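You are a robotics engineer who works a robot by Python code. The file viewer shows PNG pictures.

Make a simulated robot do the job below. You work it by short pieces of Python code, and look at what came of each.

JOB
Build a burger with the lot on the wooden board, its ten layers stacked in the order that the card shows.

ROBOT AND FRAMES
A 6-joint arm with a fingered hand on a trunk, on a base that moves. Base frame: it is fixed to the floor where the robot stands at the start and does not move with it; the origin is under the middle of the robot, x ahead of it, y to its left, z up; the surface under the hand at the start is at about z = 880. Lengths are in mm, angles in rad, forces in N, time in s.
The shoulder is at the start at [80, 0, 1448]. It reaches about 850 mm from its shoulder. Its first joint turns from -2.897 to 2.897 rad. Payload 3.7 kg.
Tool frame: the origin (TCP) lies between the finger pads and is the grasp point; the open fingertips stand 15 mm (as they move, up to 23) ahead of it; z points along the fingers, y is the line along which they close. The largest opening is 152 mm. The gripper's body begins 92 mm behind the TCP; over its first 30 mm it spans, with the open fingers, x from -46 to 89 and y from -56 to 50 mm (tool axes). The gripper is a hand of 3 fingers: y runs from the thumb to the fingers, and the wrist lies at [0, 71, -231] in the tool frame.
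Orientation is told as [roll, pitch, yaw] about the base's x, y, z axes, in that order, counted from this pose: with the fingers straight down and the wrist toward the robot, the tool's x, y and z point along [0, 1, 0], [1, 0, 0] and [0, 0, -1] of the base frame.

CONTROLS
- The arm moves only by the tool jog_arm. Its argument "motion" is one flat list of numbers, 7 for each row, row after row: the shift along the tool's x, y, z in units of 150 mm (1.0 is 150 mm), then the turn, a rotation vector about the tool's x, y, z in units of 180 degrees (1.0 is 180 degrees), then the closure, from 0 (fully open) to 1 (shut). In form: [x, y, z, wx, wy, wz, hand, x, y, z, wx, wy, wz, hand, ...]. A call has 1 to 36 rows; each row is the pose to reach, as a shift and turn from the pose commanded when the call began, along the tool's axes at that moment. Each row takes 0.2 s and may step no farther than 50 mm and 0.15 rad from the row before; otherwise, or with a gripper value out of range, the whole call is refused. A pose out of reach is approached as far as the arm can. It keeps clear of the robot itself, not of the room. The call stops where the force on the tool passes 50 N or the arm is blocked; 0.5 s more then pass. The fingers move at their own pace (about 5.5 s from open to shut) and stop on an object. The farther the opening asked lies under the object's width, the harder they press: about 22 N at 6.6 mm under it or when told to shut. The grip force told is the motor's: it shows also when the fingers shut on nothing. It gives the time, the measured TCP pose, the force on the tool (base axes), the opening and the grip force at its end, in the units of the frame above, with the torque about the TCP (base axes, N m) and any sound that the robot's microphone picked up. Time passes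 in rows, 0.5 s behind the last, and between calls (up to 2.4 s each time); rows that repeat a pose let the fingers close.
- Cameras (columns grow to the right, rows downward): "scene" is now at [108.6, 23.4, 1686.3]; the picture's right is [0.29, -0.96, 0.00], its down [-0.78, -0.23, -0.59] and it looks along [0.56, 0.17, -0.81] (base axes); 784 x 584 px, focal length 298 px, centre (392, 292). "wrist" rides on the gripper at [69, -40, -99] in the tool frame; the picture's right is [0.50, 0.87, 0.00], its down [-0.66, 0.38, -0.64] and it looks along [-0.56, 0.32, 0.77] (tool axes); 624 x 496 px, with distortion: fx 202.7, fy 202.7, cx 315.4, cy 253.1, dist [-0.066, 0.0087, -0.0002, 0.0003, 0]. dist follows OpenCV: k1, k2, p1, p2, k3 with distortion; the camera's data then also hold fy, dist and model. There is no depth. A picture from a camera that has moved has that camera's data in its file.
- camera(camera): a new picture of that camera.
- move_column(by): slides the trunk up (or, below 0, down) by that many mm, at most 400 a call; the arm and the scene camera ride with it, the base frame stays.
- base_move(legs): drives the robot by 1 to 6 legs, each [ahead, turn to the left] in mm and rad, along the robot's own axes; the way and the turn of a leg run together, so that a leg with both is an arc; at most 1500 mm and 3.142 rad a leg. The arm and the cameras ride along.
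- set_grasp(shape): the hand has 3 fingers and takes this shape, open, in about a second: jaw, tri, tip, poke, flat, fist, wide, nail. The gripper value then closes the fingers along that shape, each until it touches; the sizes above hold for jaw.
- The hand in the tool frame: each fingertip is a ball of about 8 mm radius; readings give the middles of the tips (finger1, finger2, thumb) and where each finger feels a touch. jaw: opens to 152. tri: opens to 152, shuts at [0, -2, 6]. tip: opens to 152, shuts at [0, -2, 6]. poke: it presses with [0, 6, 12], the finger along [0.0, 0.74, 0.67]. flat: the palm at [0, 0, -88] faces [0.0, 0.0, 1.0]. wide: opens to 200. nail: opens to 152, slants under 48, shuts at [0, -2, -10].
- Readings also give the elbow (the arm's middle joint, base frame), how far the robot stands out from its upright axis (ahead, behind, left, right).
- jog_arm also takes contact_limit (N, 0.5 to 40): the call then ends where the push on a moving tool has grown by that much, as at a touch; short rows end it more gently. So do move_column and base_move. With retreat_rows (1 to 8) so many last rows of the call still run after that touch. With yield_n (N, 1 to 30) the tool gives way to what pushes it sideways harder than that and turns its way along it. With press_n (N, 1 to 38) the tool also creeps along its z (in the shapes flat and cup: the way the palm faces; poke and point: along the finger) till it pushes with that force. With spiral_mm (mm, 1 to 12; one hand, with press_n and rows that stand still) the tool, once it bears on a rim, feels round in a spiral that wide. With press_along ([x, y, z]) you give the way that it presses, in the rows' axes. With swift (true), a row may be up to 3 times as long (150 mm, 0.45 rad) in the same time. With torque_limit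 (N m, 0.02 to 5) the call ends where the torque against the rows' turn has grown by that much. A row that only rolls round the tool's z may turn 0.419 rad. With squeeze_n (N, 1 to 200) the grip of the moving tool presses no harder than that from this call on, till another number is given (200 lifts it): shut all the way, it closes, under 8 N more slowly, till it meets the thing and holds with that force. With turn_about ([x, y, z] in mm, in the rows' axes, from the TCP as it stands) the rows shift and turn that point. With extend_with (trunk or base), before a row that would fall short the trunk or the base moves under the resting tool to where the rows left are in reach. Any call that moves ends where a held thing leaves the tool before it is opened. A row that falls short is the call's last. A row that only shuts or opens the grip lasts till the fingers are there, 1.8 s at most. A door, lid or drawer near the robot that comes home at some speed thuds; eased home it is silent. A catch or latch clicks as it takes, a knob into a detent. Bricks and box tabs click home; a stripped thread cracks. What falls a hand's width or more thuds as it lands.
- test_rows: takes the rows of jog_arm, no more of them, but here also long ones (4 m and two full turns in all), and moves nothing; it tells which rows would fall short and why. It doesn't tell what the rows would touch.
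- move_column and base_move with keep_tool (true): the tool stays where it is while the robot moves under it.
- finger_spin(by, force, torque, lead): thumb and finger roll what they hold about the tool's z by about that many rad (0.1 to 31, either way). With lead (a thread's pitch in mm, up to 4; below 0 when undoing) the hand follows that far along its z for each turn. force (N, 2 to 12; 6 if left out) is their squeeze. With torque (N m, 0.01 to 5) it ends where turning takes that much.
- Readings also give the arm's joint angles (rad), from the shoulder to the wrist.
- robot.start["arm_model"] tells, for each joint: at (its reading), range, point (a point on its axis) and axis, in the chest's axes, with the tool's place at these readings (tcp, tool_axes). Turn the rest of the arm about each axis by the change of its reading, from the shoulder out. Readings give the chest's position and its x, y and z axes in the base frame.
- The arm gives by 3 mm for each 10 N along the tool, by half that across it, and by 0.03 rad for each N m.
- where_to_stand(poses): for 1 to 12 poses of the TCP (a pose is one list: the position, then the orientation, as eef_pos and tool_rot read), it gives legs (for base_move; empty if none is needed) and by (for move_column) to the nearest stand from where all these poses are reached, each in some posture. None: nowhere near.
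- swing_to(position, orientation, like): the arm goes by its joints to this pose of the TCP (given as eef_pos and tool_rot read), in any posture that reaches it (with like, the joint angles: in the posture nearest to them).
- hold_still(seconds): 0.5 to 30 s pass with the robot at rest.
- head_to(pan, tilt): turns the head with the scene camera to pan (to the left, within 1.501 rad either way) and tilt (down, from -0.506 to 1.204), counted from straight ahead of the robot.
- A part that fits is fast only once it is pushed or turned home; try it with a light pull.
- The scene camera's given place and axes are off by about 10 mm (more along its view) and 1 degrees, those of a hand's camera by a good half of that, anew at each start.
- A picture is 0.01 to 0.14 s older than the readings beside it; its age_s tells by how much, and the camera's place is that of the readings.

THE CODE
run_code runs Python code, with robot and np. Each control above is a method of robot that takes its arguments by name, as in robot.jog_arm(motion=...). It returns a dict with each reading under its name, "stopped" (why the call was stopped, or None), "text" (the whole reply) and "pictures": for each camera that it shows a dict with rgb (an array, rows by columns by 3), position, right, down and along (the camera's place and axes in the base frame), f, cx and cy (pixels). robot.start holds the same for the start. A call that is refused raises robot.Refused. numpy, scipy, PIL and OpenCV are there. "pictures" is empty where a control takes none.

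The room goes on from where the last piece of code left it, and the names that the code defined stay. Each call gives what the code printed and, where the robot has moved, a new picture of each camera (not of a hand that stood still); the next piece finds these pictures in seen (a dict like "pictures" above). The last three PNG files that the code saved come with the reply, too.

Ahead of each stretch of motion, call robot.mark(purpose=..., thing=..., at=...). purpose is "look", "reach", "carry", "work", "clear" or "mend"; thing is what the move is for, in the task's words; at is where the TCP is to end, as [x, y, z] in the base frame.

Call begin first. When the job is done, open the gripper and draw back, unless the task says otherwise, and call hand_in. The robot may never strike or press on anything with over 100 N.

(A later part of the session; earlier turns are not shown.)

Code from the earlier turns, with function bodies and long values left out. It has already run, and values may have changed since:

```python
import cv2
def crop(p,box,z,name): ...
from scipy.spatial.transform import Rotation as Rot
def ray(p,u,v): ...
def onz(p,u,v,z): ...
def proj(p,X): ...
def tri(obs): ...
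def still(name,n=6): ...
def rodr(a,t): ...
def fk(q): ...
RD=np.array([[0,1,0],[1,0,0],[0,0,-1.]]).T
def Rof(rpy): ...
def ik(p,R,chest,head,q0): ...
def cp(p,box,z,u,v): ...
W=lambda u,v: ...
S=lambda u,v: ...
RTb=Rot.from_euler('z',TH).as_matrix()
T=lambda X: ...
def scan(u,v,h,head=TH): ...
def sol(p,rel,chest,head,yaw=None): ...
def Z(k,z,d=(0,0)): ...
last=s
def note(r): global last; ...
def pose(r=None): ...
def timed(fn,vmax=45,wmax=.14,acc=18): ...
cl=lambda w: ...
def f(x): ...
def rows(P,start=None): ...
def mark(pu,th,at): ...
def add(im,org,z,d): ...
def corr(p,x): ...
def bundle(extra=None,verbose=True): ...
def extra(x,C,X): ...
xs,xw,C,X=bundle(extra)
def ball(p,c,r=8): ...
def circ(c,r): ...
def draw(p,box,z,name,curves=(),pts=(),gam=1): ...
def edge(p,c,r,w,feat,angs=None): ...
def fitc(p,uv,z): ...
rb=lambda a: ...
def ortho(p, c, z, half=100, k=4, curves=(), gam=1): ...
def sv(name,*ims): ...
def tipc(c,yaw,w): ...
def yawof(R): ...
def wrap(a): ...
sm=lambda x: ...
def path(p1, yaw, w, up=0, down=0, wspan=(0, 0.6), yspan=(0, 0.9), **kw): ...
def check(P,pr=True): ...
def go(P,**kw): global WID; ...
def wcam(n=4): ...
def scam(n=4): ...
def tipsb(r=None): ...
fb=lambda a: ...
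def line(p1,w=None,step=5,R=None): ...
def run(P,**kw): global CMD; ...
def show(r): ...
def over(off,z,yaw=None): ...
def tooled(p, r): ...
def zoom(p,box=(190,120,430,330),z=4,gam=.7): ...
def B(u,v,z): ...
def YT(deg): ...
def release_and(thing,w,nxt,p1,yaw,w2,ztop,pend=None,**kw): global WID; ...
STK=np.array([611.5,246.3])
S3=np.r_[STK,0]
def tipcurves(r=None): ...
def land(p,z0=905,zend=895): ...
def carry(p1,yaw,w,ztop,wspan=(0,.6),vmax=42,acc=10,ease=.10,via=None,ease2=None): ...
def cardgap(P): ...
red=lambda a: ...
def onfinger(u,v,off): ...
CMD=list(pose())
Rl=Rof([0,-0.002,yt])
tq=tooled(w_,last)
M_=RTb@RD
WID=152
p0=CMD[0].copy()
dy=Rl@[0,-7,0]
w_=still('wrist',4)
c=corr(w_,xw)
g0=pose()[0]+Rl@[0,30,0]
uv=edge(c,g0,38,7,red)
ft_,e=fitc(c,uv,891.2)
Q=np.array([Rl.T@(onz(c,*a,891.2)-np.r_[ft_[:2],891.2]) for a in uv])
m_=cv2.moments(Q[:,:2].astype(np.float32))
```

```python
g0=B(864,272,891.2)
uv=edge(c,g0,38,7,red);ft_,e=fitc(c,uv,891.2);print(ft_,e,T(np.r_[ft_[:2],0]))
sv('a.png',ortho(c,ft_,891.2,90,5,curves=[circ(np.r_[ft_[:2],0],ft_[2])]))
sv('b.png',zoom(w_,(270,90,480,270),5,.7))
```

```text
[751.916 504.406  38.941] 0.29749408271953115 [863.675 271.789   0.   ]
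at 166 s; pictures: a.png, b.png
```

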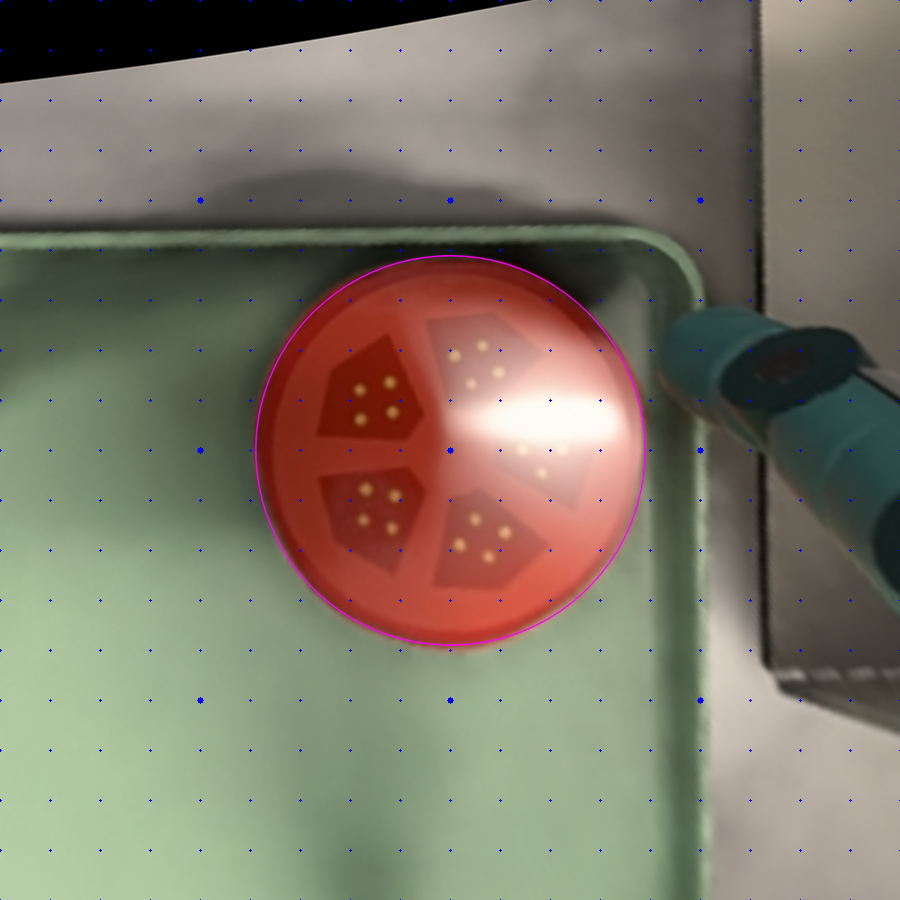

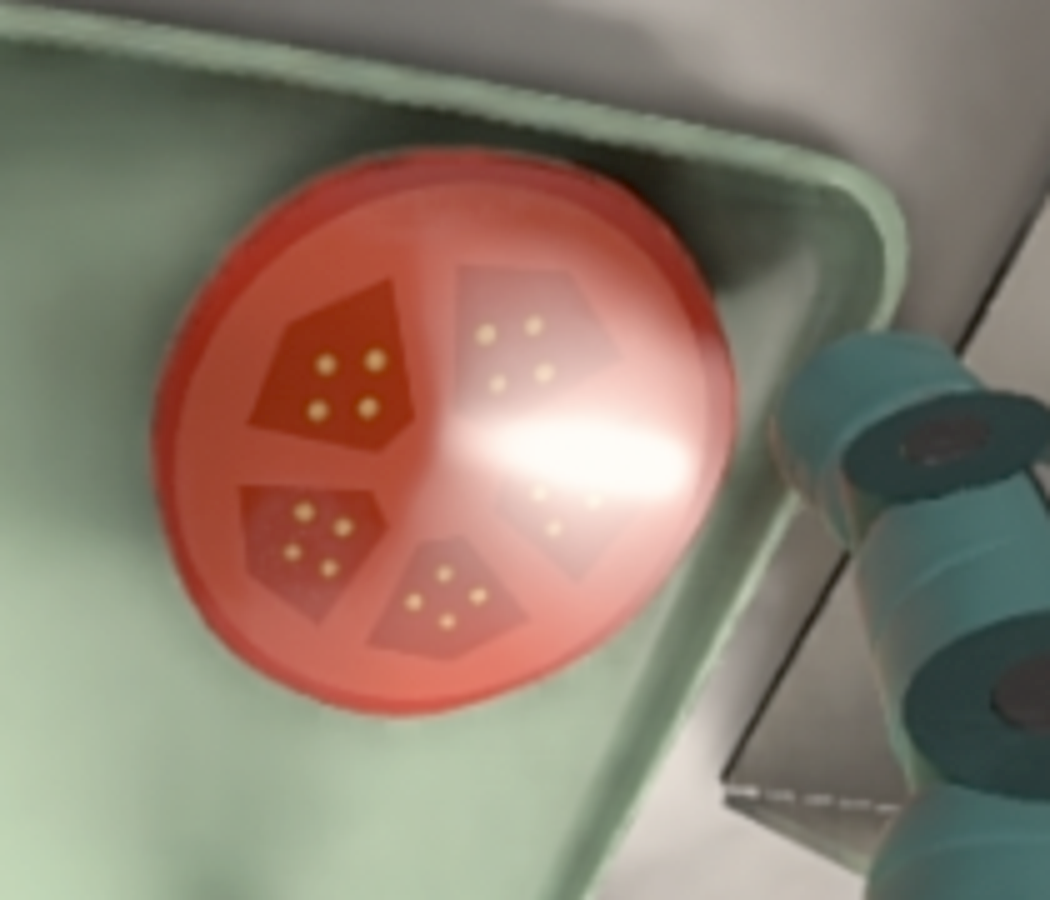

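```python
y2=YT(-138);RL=Rof([0,0,y2]);R2=RL@Rot.from_euler('x',np.radians(10)).as_matrix()
def outline(c,g0,RL):
    uv=edge(c,g0,38,6,lambda a:a[...,0]-a[...,1],np.radians(np.arange(0,360,3)));ft_,e=fitc(c,uv,891.2)
    Q=np.array([RL.T@(onz(c,*a,891.2)-np.r_[ft_[:2],891.2]) for a in uv]);print(ft_,e)
    for sg in(1,-1):
        k=(Q[:,0]*sg>33);pf=np.polyfit(Q[k,1],Q[k,0],3);print(sg,[(y,float(round(np.polyval(pf,y),1)),round(np.degrees(np.polyval(np.polyder(pf),y)))) for y in(-6,-3,0,3)])
    return ft_
ft_=outline(c,g0,RL)
p=np.r_[ft_[:2],915]-RL@[0,27,0]
P=path(p,R2,94,up=8,down=8,wspan=(0,.02),yspan=(0,1),vmax=22,wmax=.075,acc=10)
print(cardgap(P),check(P))
```

```text
[751.9   504.411  38.938] 0.2932921116587899
1 [(-6, 38.4, 11), (-3, 38.8, 7), (0, 39.1, 3), (3, 39.1, -1)]
-1 [(-6, -38.0, -13), (-3, -38.5, -8), (0, -38.8, -3), (3, -38.8, 2)]
[839.8 299.4 925.8] -1.69 94 [-0.4   0.65  1.15  0.46 -1.26  2.4 ] 0.0 [ 574.  119. 1131.]
[845.1 298.2 926.7] -1.74 94 [-0.39  0.64  1.16  0.45 -1.23  2.44] 0.0 [ 572.  117. 1130.]
[851.6 296.8 926.5] -1.81 94 [-0.39  0.63  1.17  0.43 -1.18  2.49] 0.0 [ 571.  115. 1127.]
[858.  295.4 925.7] -1.87 94 [-0.38  0.62  1.18  0.41 -1.14  2.54] 0.0 [ 569.  113. 1125.]
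[864.5 294.  924.5] -1.93 94 [-0.38  0.61  1.18  0.39 -1.09  2.59] 0.0 [ 567.  111. 1123.]
[870.9 292.6 922.8] -2.0 94 [-0.38  0.6   1.18  0.36 -1.04  2.64] 0.0 [ 565.  110. 1121.]
[877.4 291.2 920.5] -2.06 94 [-0.38  0.6   1.18  0.33 -0.99  2.7 ] 0.0 [ 563.  109. 1119.]
[882.1 290.2 917.7] -2.11 94 [-0.37  0.59  1.17  0.3  -0.94  2.74] 0.0 [ 562.  108. 1118.]
[883.7 289.9 915. ] -2.12 94 [-0.37  0.59  1.16  0.3  -0.92  2.76] 0.0 [ 562.  108. 1118.]
every row is in reach 0.0
[37. 34. 32. 31. 28. 25. 21. 19. 18.] True
at 166 s; pictures: scene, wrist
```

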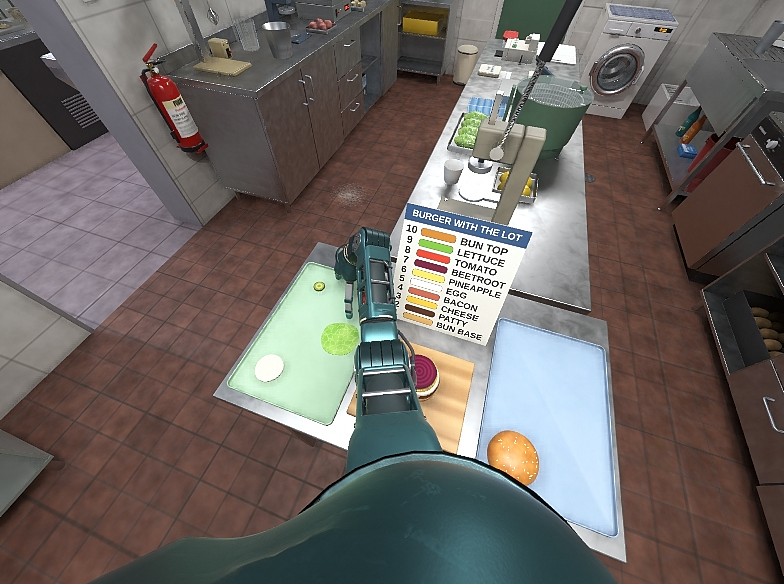

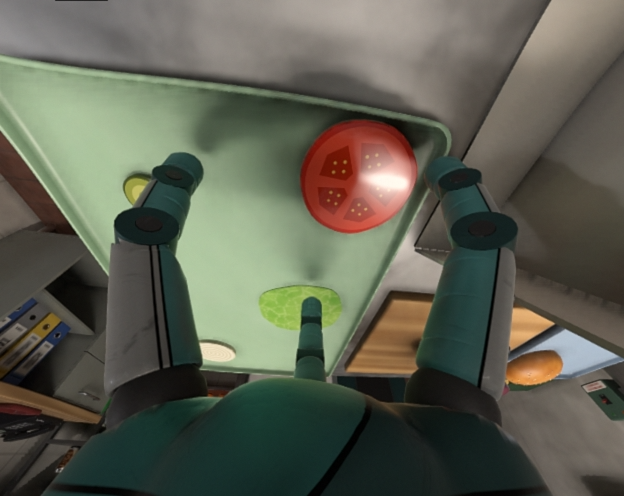

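```python
for yy in(-146,-130):print(yy);outline(c,g0,Rof([0,0,YT(yy)]))
p=np.r_[ft_[:2],915]-RL@[0,26,0]
P=path(p,R2,94,up=8,down=8,wspan=(0,.02),yspan=(0,1),vmax=22,wmax=.075,acc=10)
mark('mend','tomato',np.r_[p[:2],906])
r=go(P)
c=wcam(6);f2=outline(c,g0,RL)
tb=tipsb();print([RL.T@(t-np.r_[f2[:2],891.2]) for t in tb])
sv('a.png',ortho(c,f2,891.2,80,6,curves=[circ(np.r_[f2[:2],0],f2[2])]+[circ(t,8) for t in tb]))
```

```text
-146
[751.9   504.411  38.938] 0.2932921116587899
1 [(-6, 38.4, 13), (-3, 39.0, 9), (0, 39.4, 5), (3, 39.5, -1)]
-1 [(-6, -37.7, -11), (-3, -38.2, -8), (0, -38.5, -4), (3, -38.5, 1)]
-130
[751.9   504.411  38.938] 0.2932921116587899
1 [(-6, 38.4, 10), (-3, 38.8, 5), (0, 38.9, 1), (3, 38.9, -4)]
-1 [(-6, -38.3, -12), (-3, -38.8, -7), (0, -39.0, -2), (3, -39.0, 4)]
every row is in reach 0.0
{'stopped': None, 't': 168.2, 'eef_pos': [765.1, 527.3, 915.1], 'tool_rot': [-0.003, 0.173, -2.127], 'ft_force': [0.7, 0.1, -0.7], 'torque': [0.02, 0.0, 0.02], 'width': 95.5, 'grip_force': 0.0, 'fingertips': [[47.5, 27.6, 5.5], [-47.3, 26.6, 6.1], [0.6, -55.7, 5.7]], 'joint angles': [-0.372, 0.585, 0.0, 1.178, 0.293, -0.934, 2.766], 'chest position': [267.1, 93.4, 1381.7]}
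[752.968 504.68   38.666] 0.2882113666374799
1 [(-6, 37.5, 1), (-3, 37.4, -4), (0, 37.0, -8), (3, 36.6, -10)]
-1 [(-6, -37.6, -12), (-3, -38.2, -8), (0, -38.5, -3), (3, -38.5, 2)]
[array([ 45.841,   0.805, -13.591]), array([-48.955,  -0.656, -13.452]), array([ -0.695, -81.47 , -27.871])]
at 168 s; pictures: scene, wrist, a.png
```

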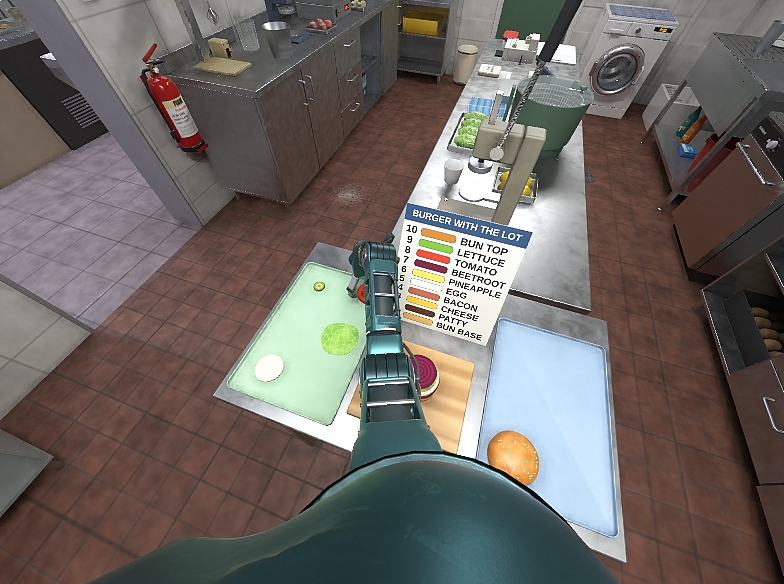

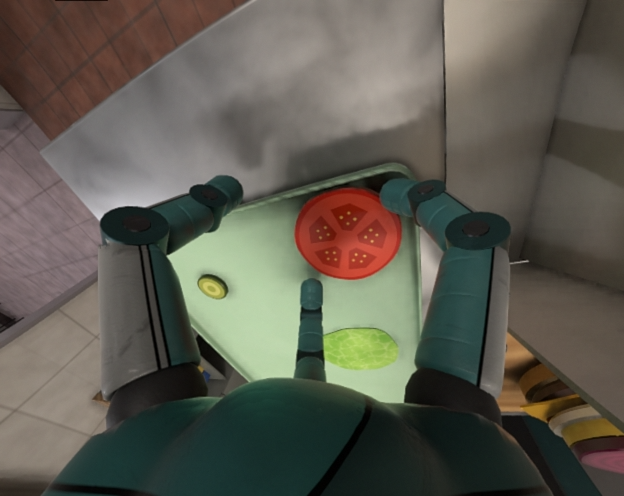

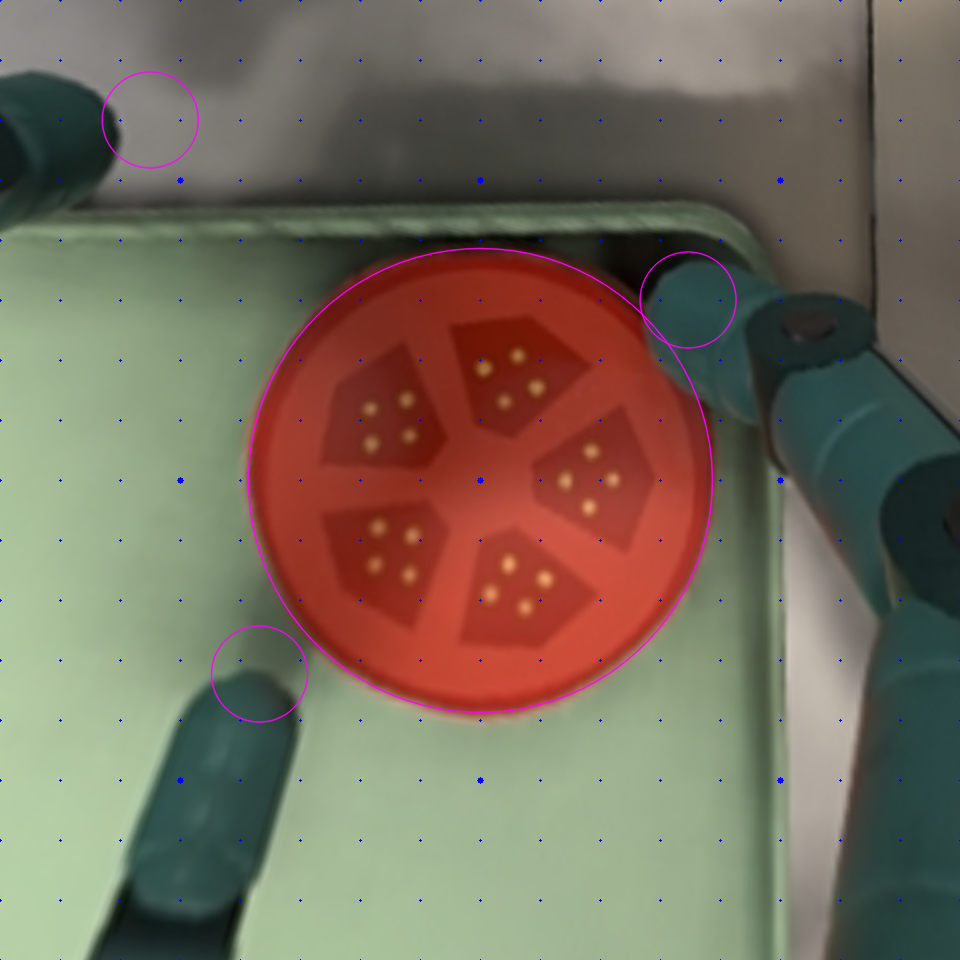

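```python
p=CMD[0]+RL@[0.5,0.4,0]
P=[(np.r_[p[:2],z],R2,cl(92)) for z in(911,907.5,906,906)]
P+=[(P[-1][0],R2,cl(62))]*6
r=go(P,squeeze_n=5)
w_=still('wrist',2);c=corr(w_,xw);f2=outline(c,g0,RL);pp_,RR=pose()
print([RL.T@(t-np.r_[f2[:2],891.2]) for t in tipsb()],[RL.T@(pp_+RR@t-np.r_[f2[:2],891.2]) for t in r.get('touch',[]) if t])
sv('a.png',ortho(c,f2,891.2,80,6,curves=[circ(np.r_[f2[:2],0],f2[2])]+[circ(t,8) for t in tipsb()]))
```

```text
every row is in reach 0.0
{'stopped': None, 't': 175.2, 'eef_pos': [764.4, 525.4, 907.1], 'tool_rot': [-0.001, 0.172, -2.127], 'ft_force': [-0.8, -0.8, 3.5], 'mean force': [-0.63, -0.79, 3.14], 'torque': [-0.11, 0.06, -0.05], 'width': 71.5, 'grip_force': 5.4, 'fingertips': [[41.1, 23.6, 5.7], [-41.2, 25.1, 6.0], [0.3, -39.1, 5.2]], 'touch': [[38.9, 26.2, 12.6], [-37.9, 25.8, 13.9], None], 'joint angles': [-0.37, 0.581, 0.0, 1.154, 0.298, -0.911, 2.754], 'chest position': [265.6, 95.0, 1380.4]}
[753.122 506.29   38.608] 0.3519744100623683
1 [(-6, 36.3, -11), (-3, 35.5, -16), (0, 34.6, -18), (3, 33.7, -17)]
-1 [(-6, -36.5, -7), (-3, -36.8, -4), (0, -36.9, -1), (3, -36.9, 2)]
[array([40.582,  0.266, -6.204]), array([-41.724,   1.341,  -5.733]), array([  0.057, -61.597, -17.469])] [array([38.369,  1.637,  1.037]), array([-38.429,   0.692,   2.173])]
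at 177 s; pictures: scene, wrist, a.png
```

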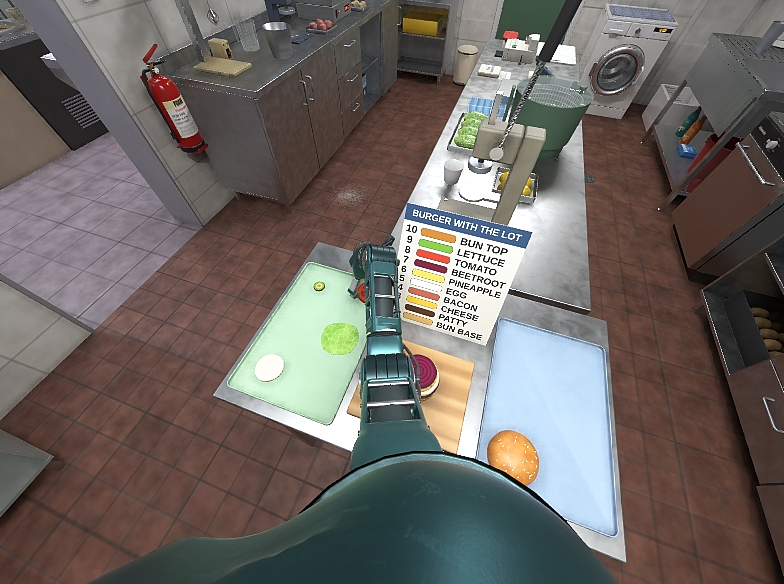

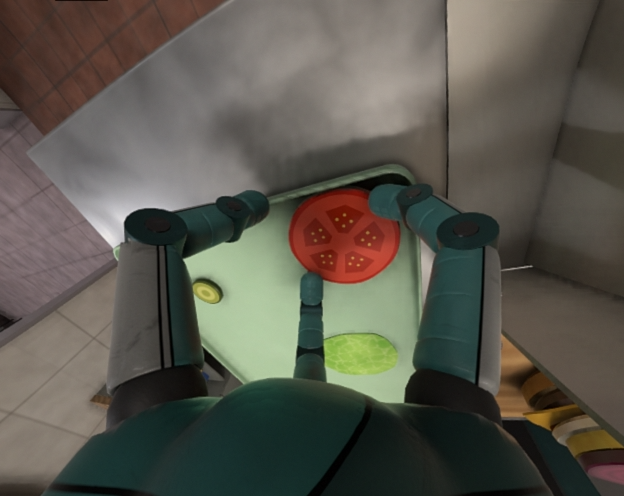

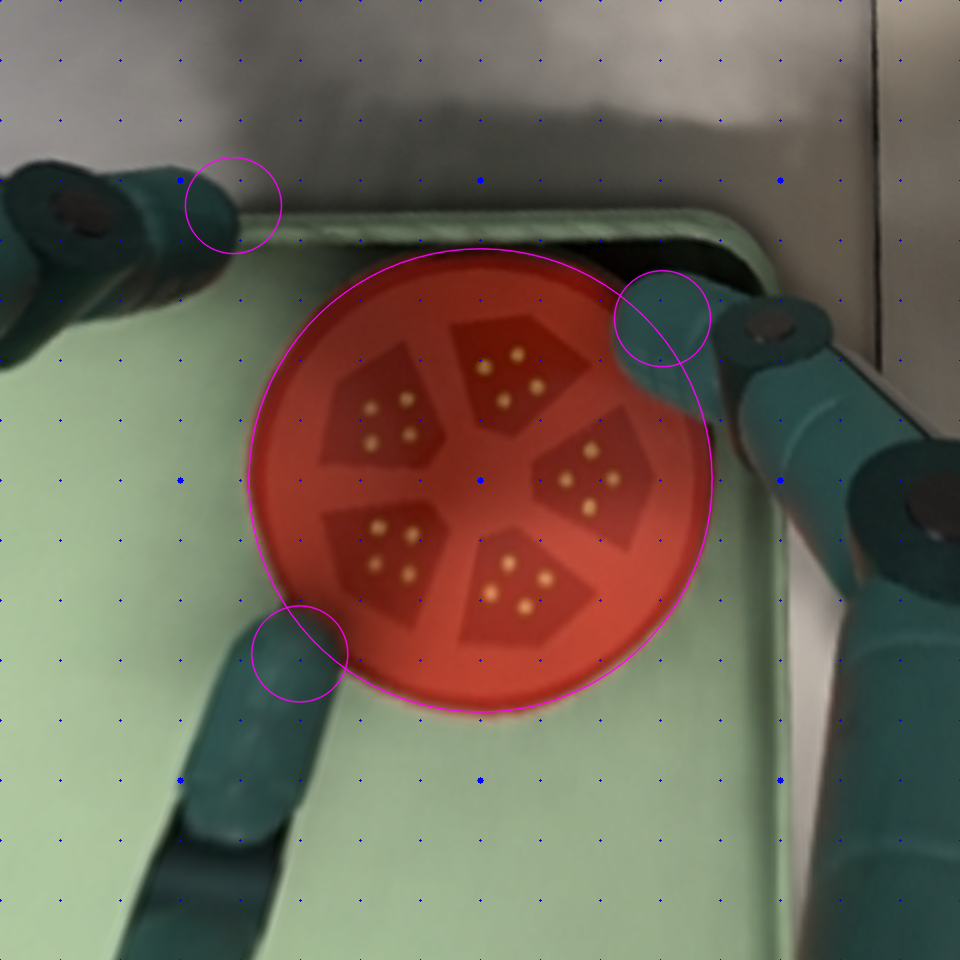

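```python
mark('carry','tomato',np.r_[STK,995])
p0=CMD[0].copy()
r=go([(p0+[0,0,d]+B(-1,0,0)*min(3,max(0,d-3)*.3),CMD[1],cl(62)) for d in(.8,1.6,2.4,3.4,5,8,13,19,23)],squeeze_n=6)
w_=still('wrist',2)
sv('b.png',zoom(w_,(230,150,450,330),5,.7))
```

```text
every row is in reach 0.0
{'stopped': None, 't': 180.0, 'eef_pos': [762.4, 525.1, 928.4], 'tool_rot': [-0.003, 0.174, -2.125], 'ft_force': [0.0, -0.9, -0.3], 'torque': [0.0, -0.01, 0.01], 'width': 70.2, 'grip_force': 5.9, 'fingertips': [[41.1, 23.6, 5.7], [-41.2, 25.1, 6.0], [-0.1, -37.1, 5.6]], 'touch': [[38.9, 26.9, 15.3], [-39.4, 27.9, 15.0], None], 'joint angles': [-0.372, 0.578, 0.0, 1.241, 0.281, -0.988, 2.786], 'chest position': [267.2, 93.4, 1380.0]}
at 182 s; pictures: scene, wrist, b.png
```

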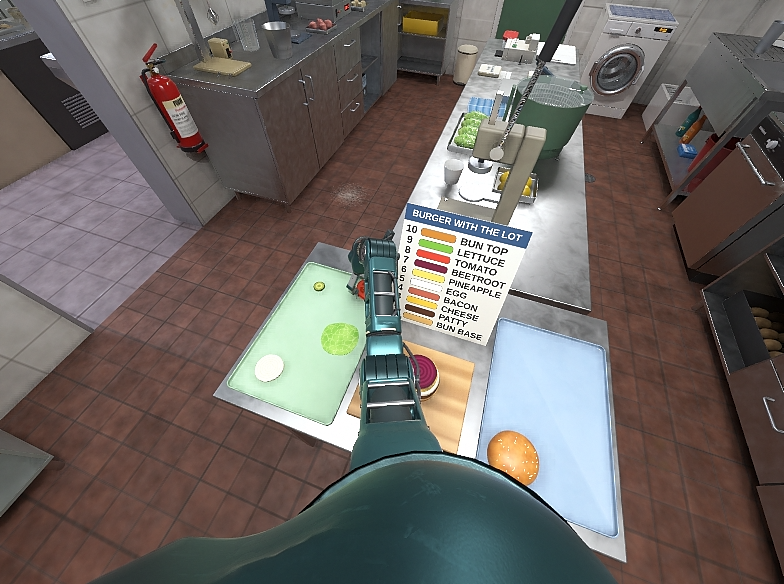

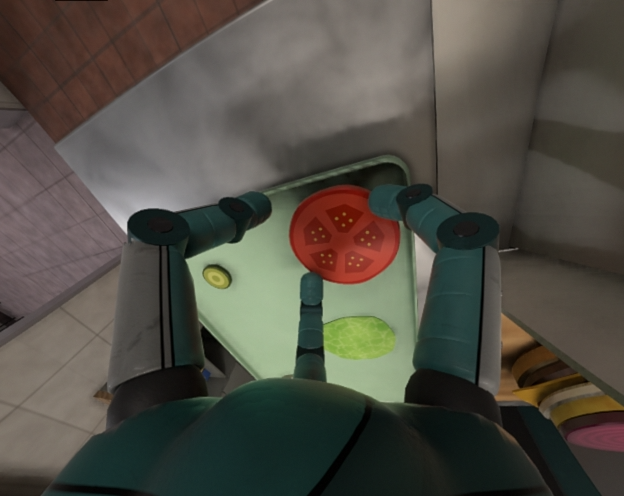

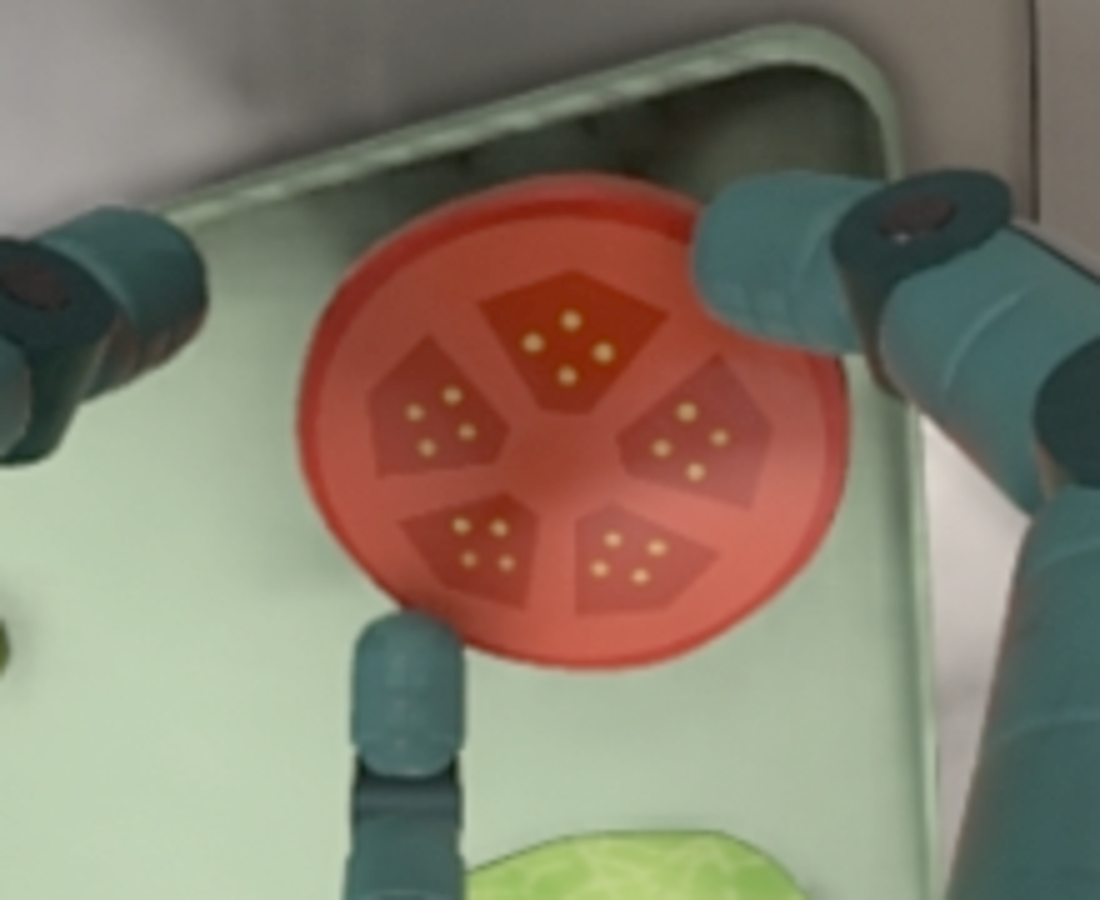

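```python
p1=np.r_[STK,999]-RL@[0,22.5,0]
P=carry(p1,R2,62,1009,ease=.04,ease2=.12,vmax=32,acc=6,via=B(690,330,0));g=cardgap(P);print(g);assert g.min()>14
mark('carry','tomato',np.r_[p1[:2],990])
r=go(P)
c=corr(r['pictures']['wrist'],xw) if 'wrist' in r['pictures'] else wcam(1)
zt=pose()[0][2]-17.5
sv('a.png',ortho(c,S3,zt,70,6,curves=[circ(S3,38.7)]),ortho(c,S3,965,70,6,curves=[circ(S3,38.7)]))
```

```text
[ 16.  16.  11.   1.  14.  27.  39.  53.  68.  84.  97. 107. 115. 119. 121. 122. 122. 120.]
Traceback (most recent call last):
  File "code85", line 3, in <module>
    P=carry(p1,R2,62,1009,ease=.04,ease2=.12,vmax=32,acc=6,via=B(690,330,0));g=cardgap(P);print(g);assert g.min()>14
                                                                                                          ^^^^^^^^^^
AssertionError
at 182 s; pictures: none, as the robot has not moved
```

```python
for via in(B(730,370,0),B(760,390,0),B(790,420,0)):
    P=carry(p1,R2,62,1009,ease=-.03,ease2=.12,vmax=32,acc=6,via=via);g=cardgap(P);print(g)
    if g.min()>14:break
assert g.min()>14
mark('carry','tomato',np.r_[p1[:2],990])
r=go(P)
c=corr(r['pictures']['wrist'],xw) if 'wrist' in r['pictures'] else wcam(1)
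zt=pose()[0][2]-17.5
sv('a.png',ortho(c,S3,zt,70,6,curves=[circ(S3,38.7)]),ortho(c,S3,965,70,6,curves=[circ(S3,38.7)]))
```

```text
[ 17.  16.   9.   9.  25.  40.  48.  55.  65.  78.  90. 100. 109. 115. 119. 122. 122. 120.]
[ 17.  17.  12.  13.  28.  45.  48.  50.  58.  70.  83.  94. 104. 112. 118. 121. 122. 120.]
[ 18.  18.  15.  18.  34.  54.  51.  48.  52.  63.  77.  89. 100. 109. 116. 121. 122. 120.]
every row is in reach 0.3
{'stopped': None, 't': 186.8, 'eef_pos': [621.4, 266.2, 999.7], 'tool_rot': [-0.003, 0.174, -2.125], 'ft_force': [0.4, 0.0, -0.8], 'torque': [0.05, -0.02, -0.01], 'width': 70.2, 'grip_force': 5.7, 'fingertips': [[41.1, 23.6, 5.7], [-41.2, 25.1, 6.0], [-0.1, -37.1, 5.6]], 'touch': [[39.3, 28.4, 14.9], [-38.6, 27.3, 15.4], None], 'joint angles': [0.105, -0.014, 0.0, 2.445, 0.579, -1.707, 2.66], 'chest position': [267.2, 93.4, 1379.9]}
at 188 s; pictures: scene, wrist, a.png
```

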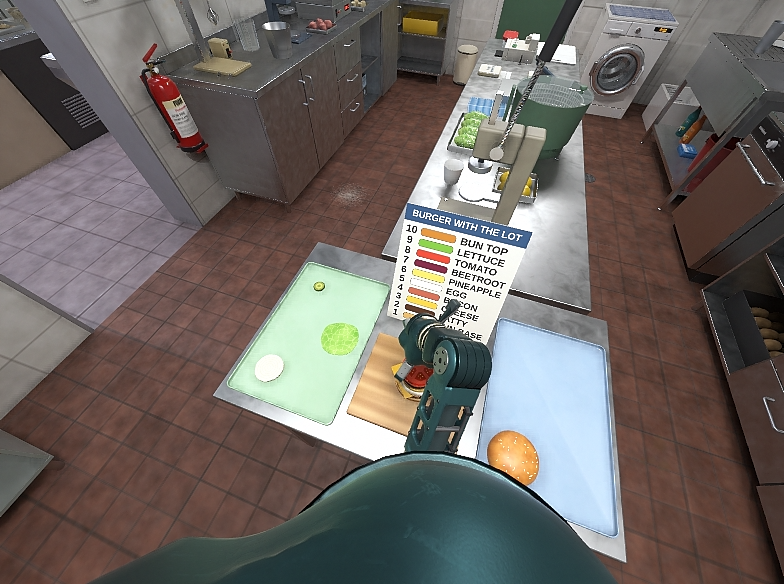

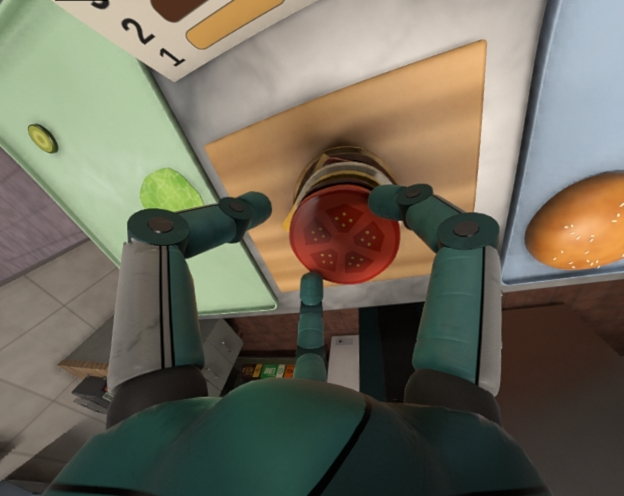

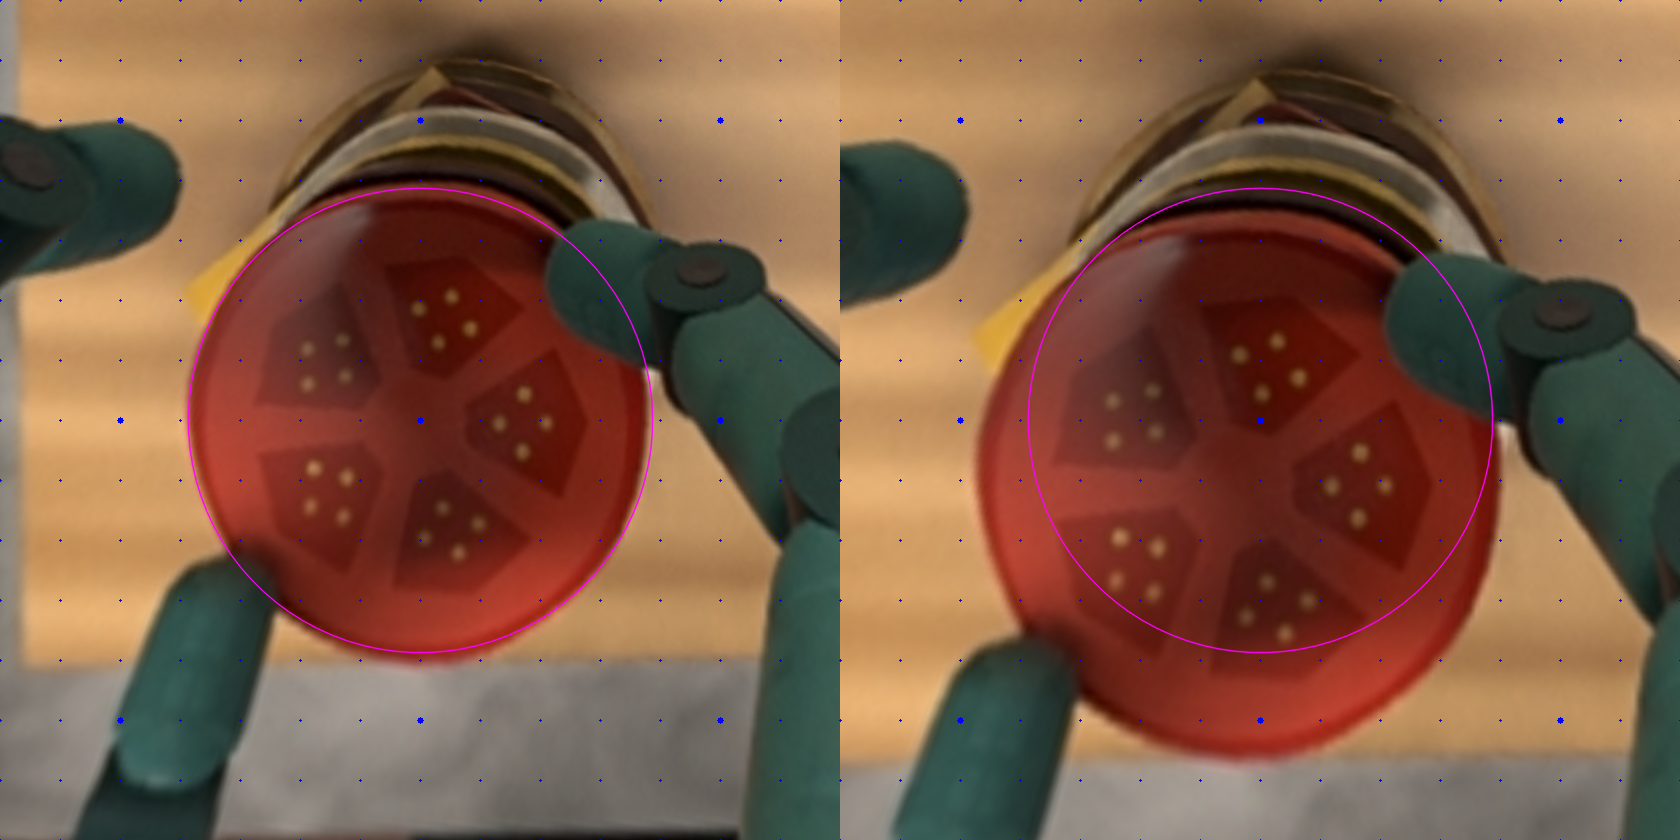

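```python
import inspect
print(pose(), CMD, WID)
print(last['text'])
```

```text
(array([621.4, 266.2, 999.7]), array([[ 0.851, -0.518,  0.089],
       [-0.526, -0.837,  0.149],
       [-0.003, -0.173, -0.985]])) [array([623.294, 265.461, 999.   ]), array([[ 0.852, -0.516,  0.091],
       [-0.524, -0.839,  0.148],
       [ 0.   , -0.174, -0.985]])] 62.00000000000001
t: 186.8
eef_pos: [621.4, 266.2, 999.7]
tool_rot: [-0.003, 0.174, -2.125]
ft_force: [0.4, 0.0, -0.8]
torque: [0.05, -0.02, -0.01]
width: 70.2
grip_force: 5.7
shape: jaw
fingertips: [[41.1, 23.6, 5.7], [-41.2, 25.1, 6.0], [-0.1, -37.1, 5.6]]
touch: [[39.3, 28.4, 14.9], [-38.6, 27.3, 15.4], -]
joint angles: [0.105, -0.014, 0.0, 2.445, 0.579, -1.707, 2.66]
elbow: [374.6, 127.0, 1039.5]
joints allow a turn about the tool's z of: [0.349, -0.524]
trunk travel left (down, up): [-741.0, 99.0]
robot x, y, heading: [267.7, 90.9, 0.335]
stands out: [479.0, 268.0, 304.0, 304.0]
chest position: [267.2, 93.4, 1379.9]
chest axes: [[0.9437, 0.3308, 0.0], [-0.3308, 0.9437, -0.0001], [0.0, 0.0001, 1.0]]
head pan, tilt: [0.29, 0.944]
at 188 s; pictures: none, as the robot has not moved
```

```python
pw=wcam();ps=scam()
sv('a.png',zoom(pw,(0,0,624,496),2,.8))
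sv('b.png',zoom(ps,(0,0,784,584),2,.8))
sv('c.png',ortho(pw,S3,975,80,5,[circ(np.r_[STK,975],38)]),ortho(ps,S3,975,80,5,[circ(np.r_[STK,975],38)]))
```

```text
at 194 s; pictures: a.png, b.png, c.png
```

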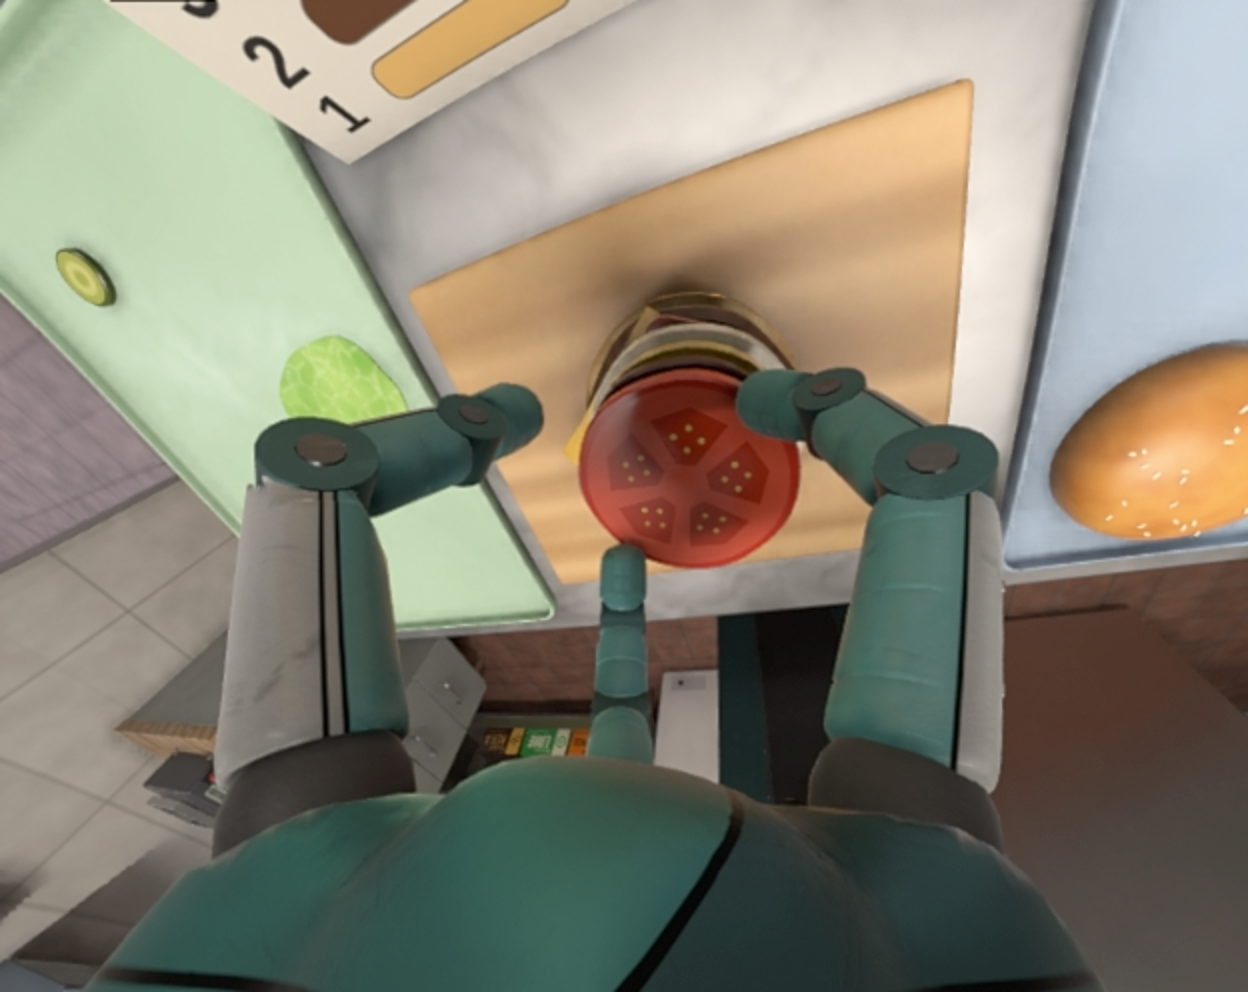

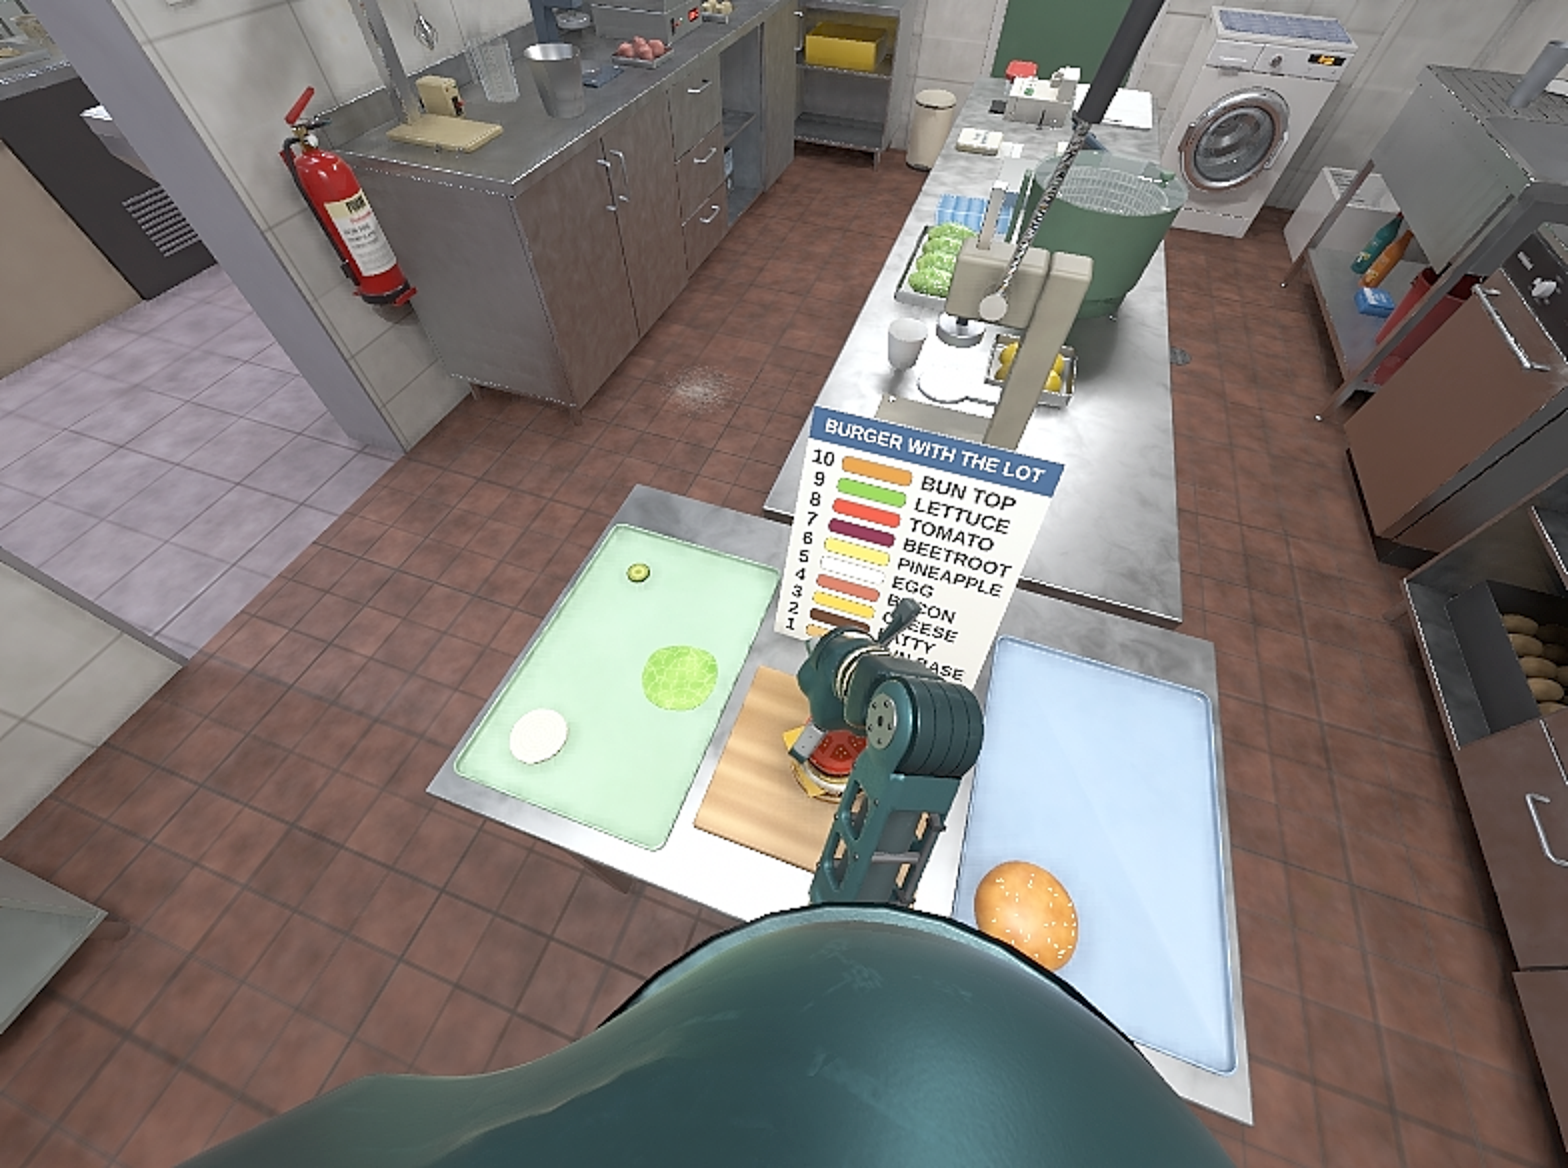

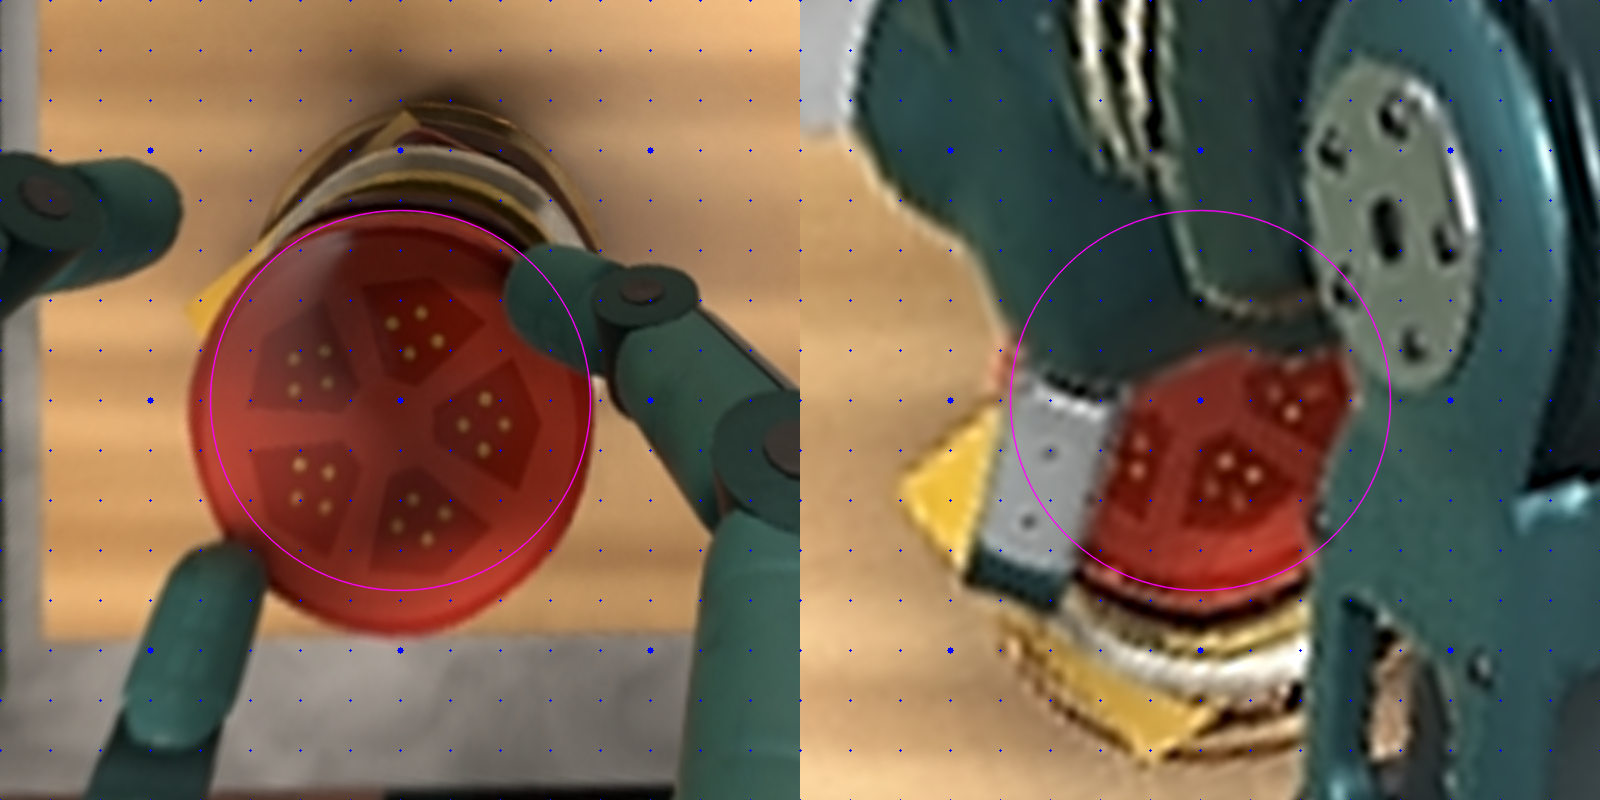

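```python
tgt=CMD[0]-[0,0,9.5]
mark('carry','tomato',tgt)
r=go(line(tgt,step=3.2))
pw=wcam(2)
sv('a.png',zoom(pw,(220,110,460,320),5,.7))
```

```text
every row is in reach 0.0
{'stopped': None, 't': 195.6, 'eef_pos': [621.9, 265.8, 989.0], 'tool_rot': [-0.003, 0.174, -2.125], 'ft_force': [0.2, -0.2, -1.1], 'torque': [0.04, -0.02, 0.01], 'width': 70.2, 'grip_force': 6.1, 'fingertips': [[41.1, 23.6, 5.7], [-41.2, 25.1, 6.0], [-0.1, -37.1, 5.6]], 'touch': [[39.2, 26.6, 15.4], [-39.1, 27.4, 15.2], None], 'joint angles': [0.106, -0.035, 0.0, 2.419, 0.576, -1.667, 2.635], 'chest position': [267.2, 93.3, 1380.0]}
at 197 s; pictures: scene, wrist, a.png
```

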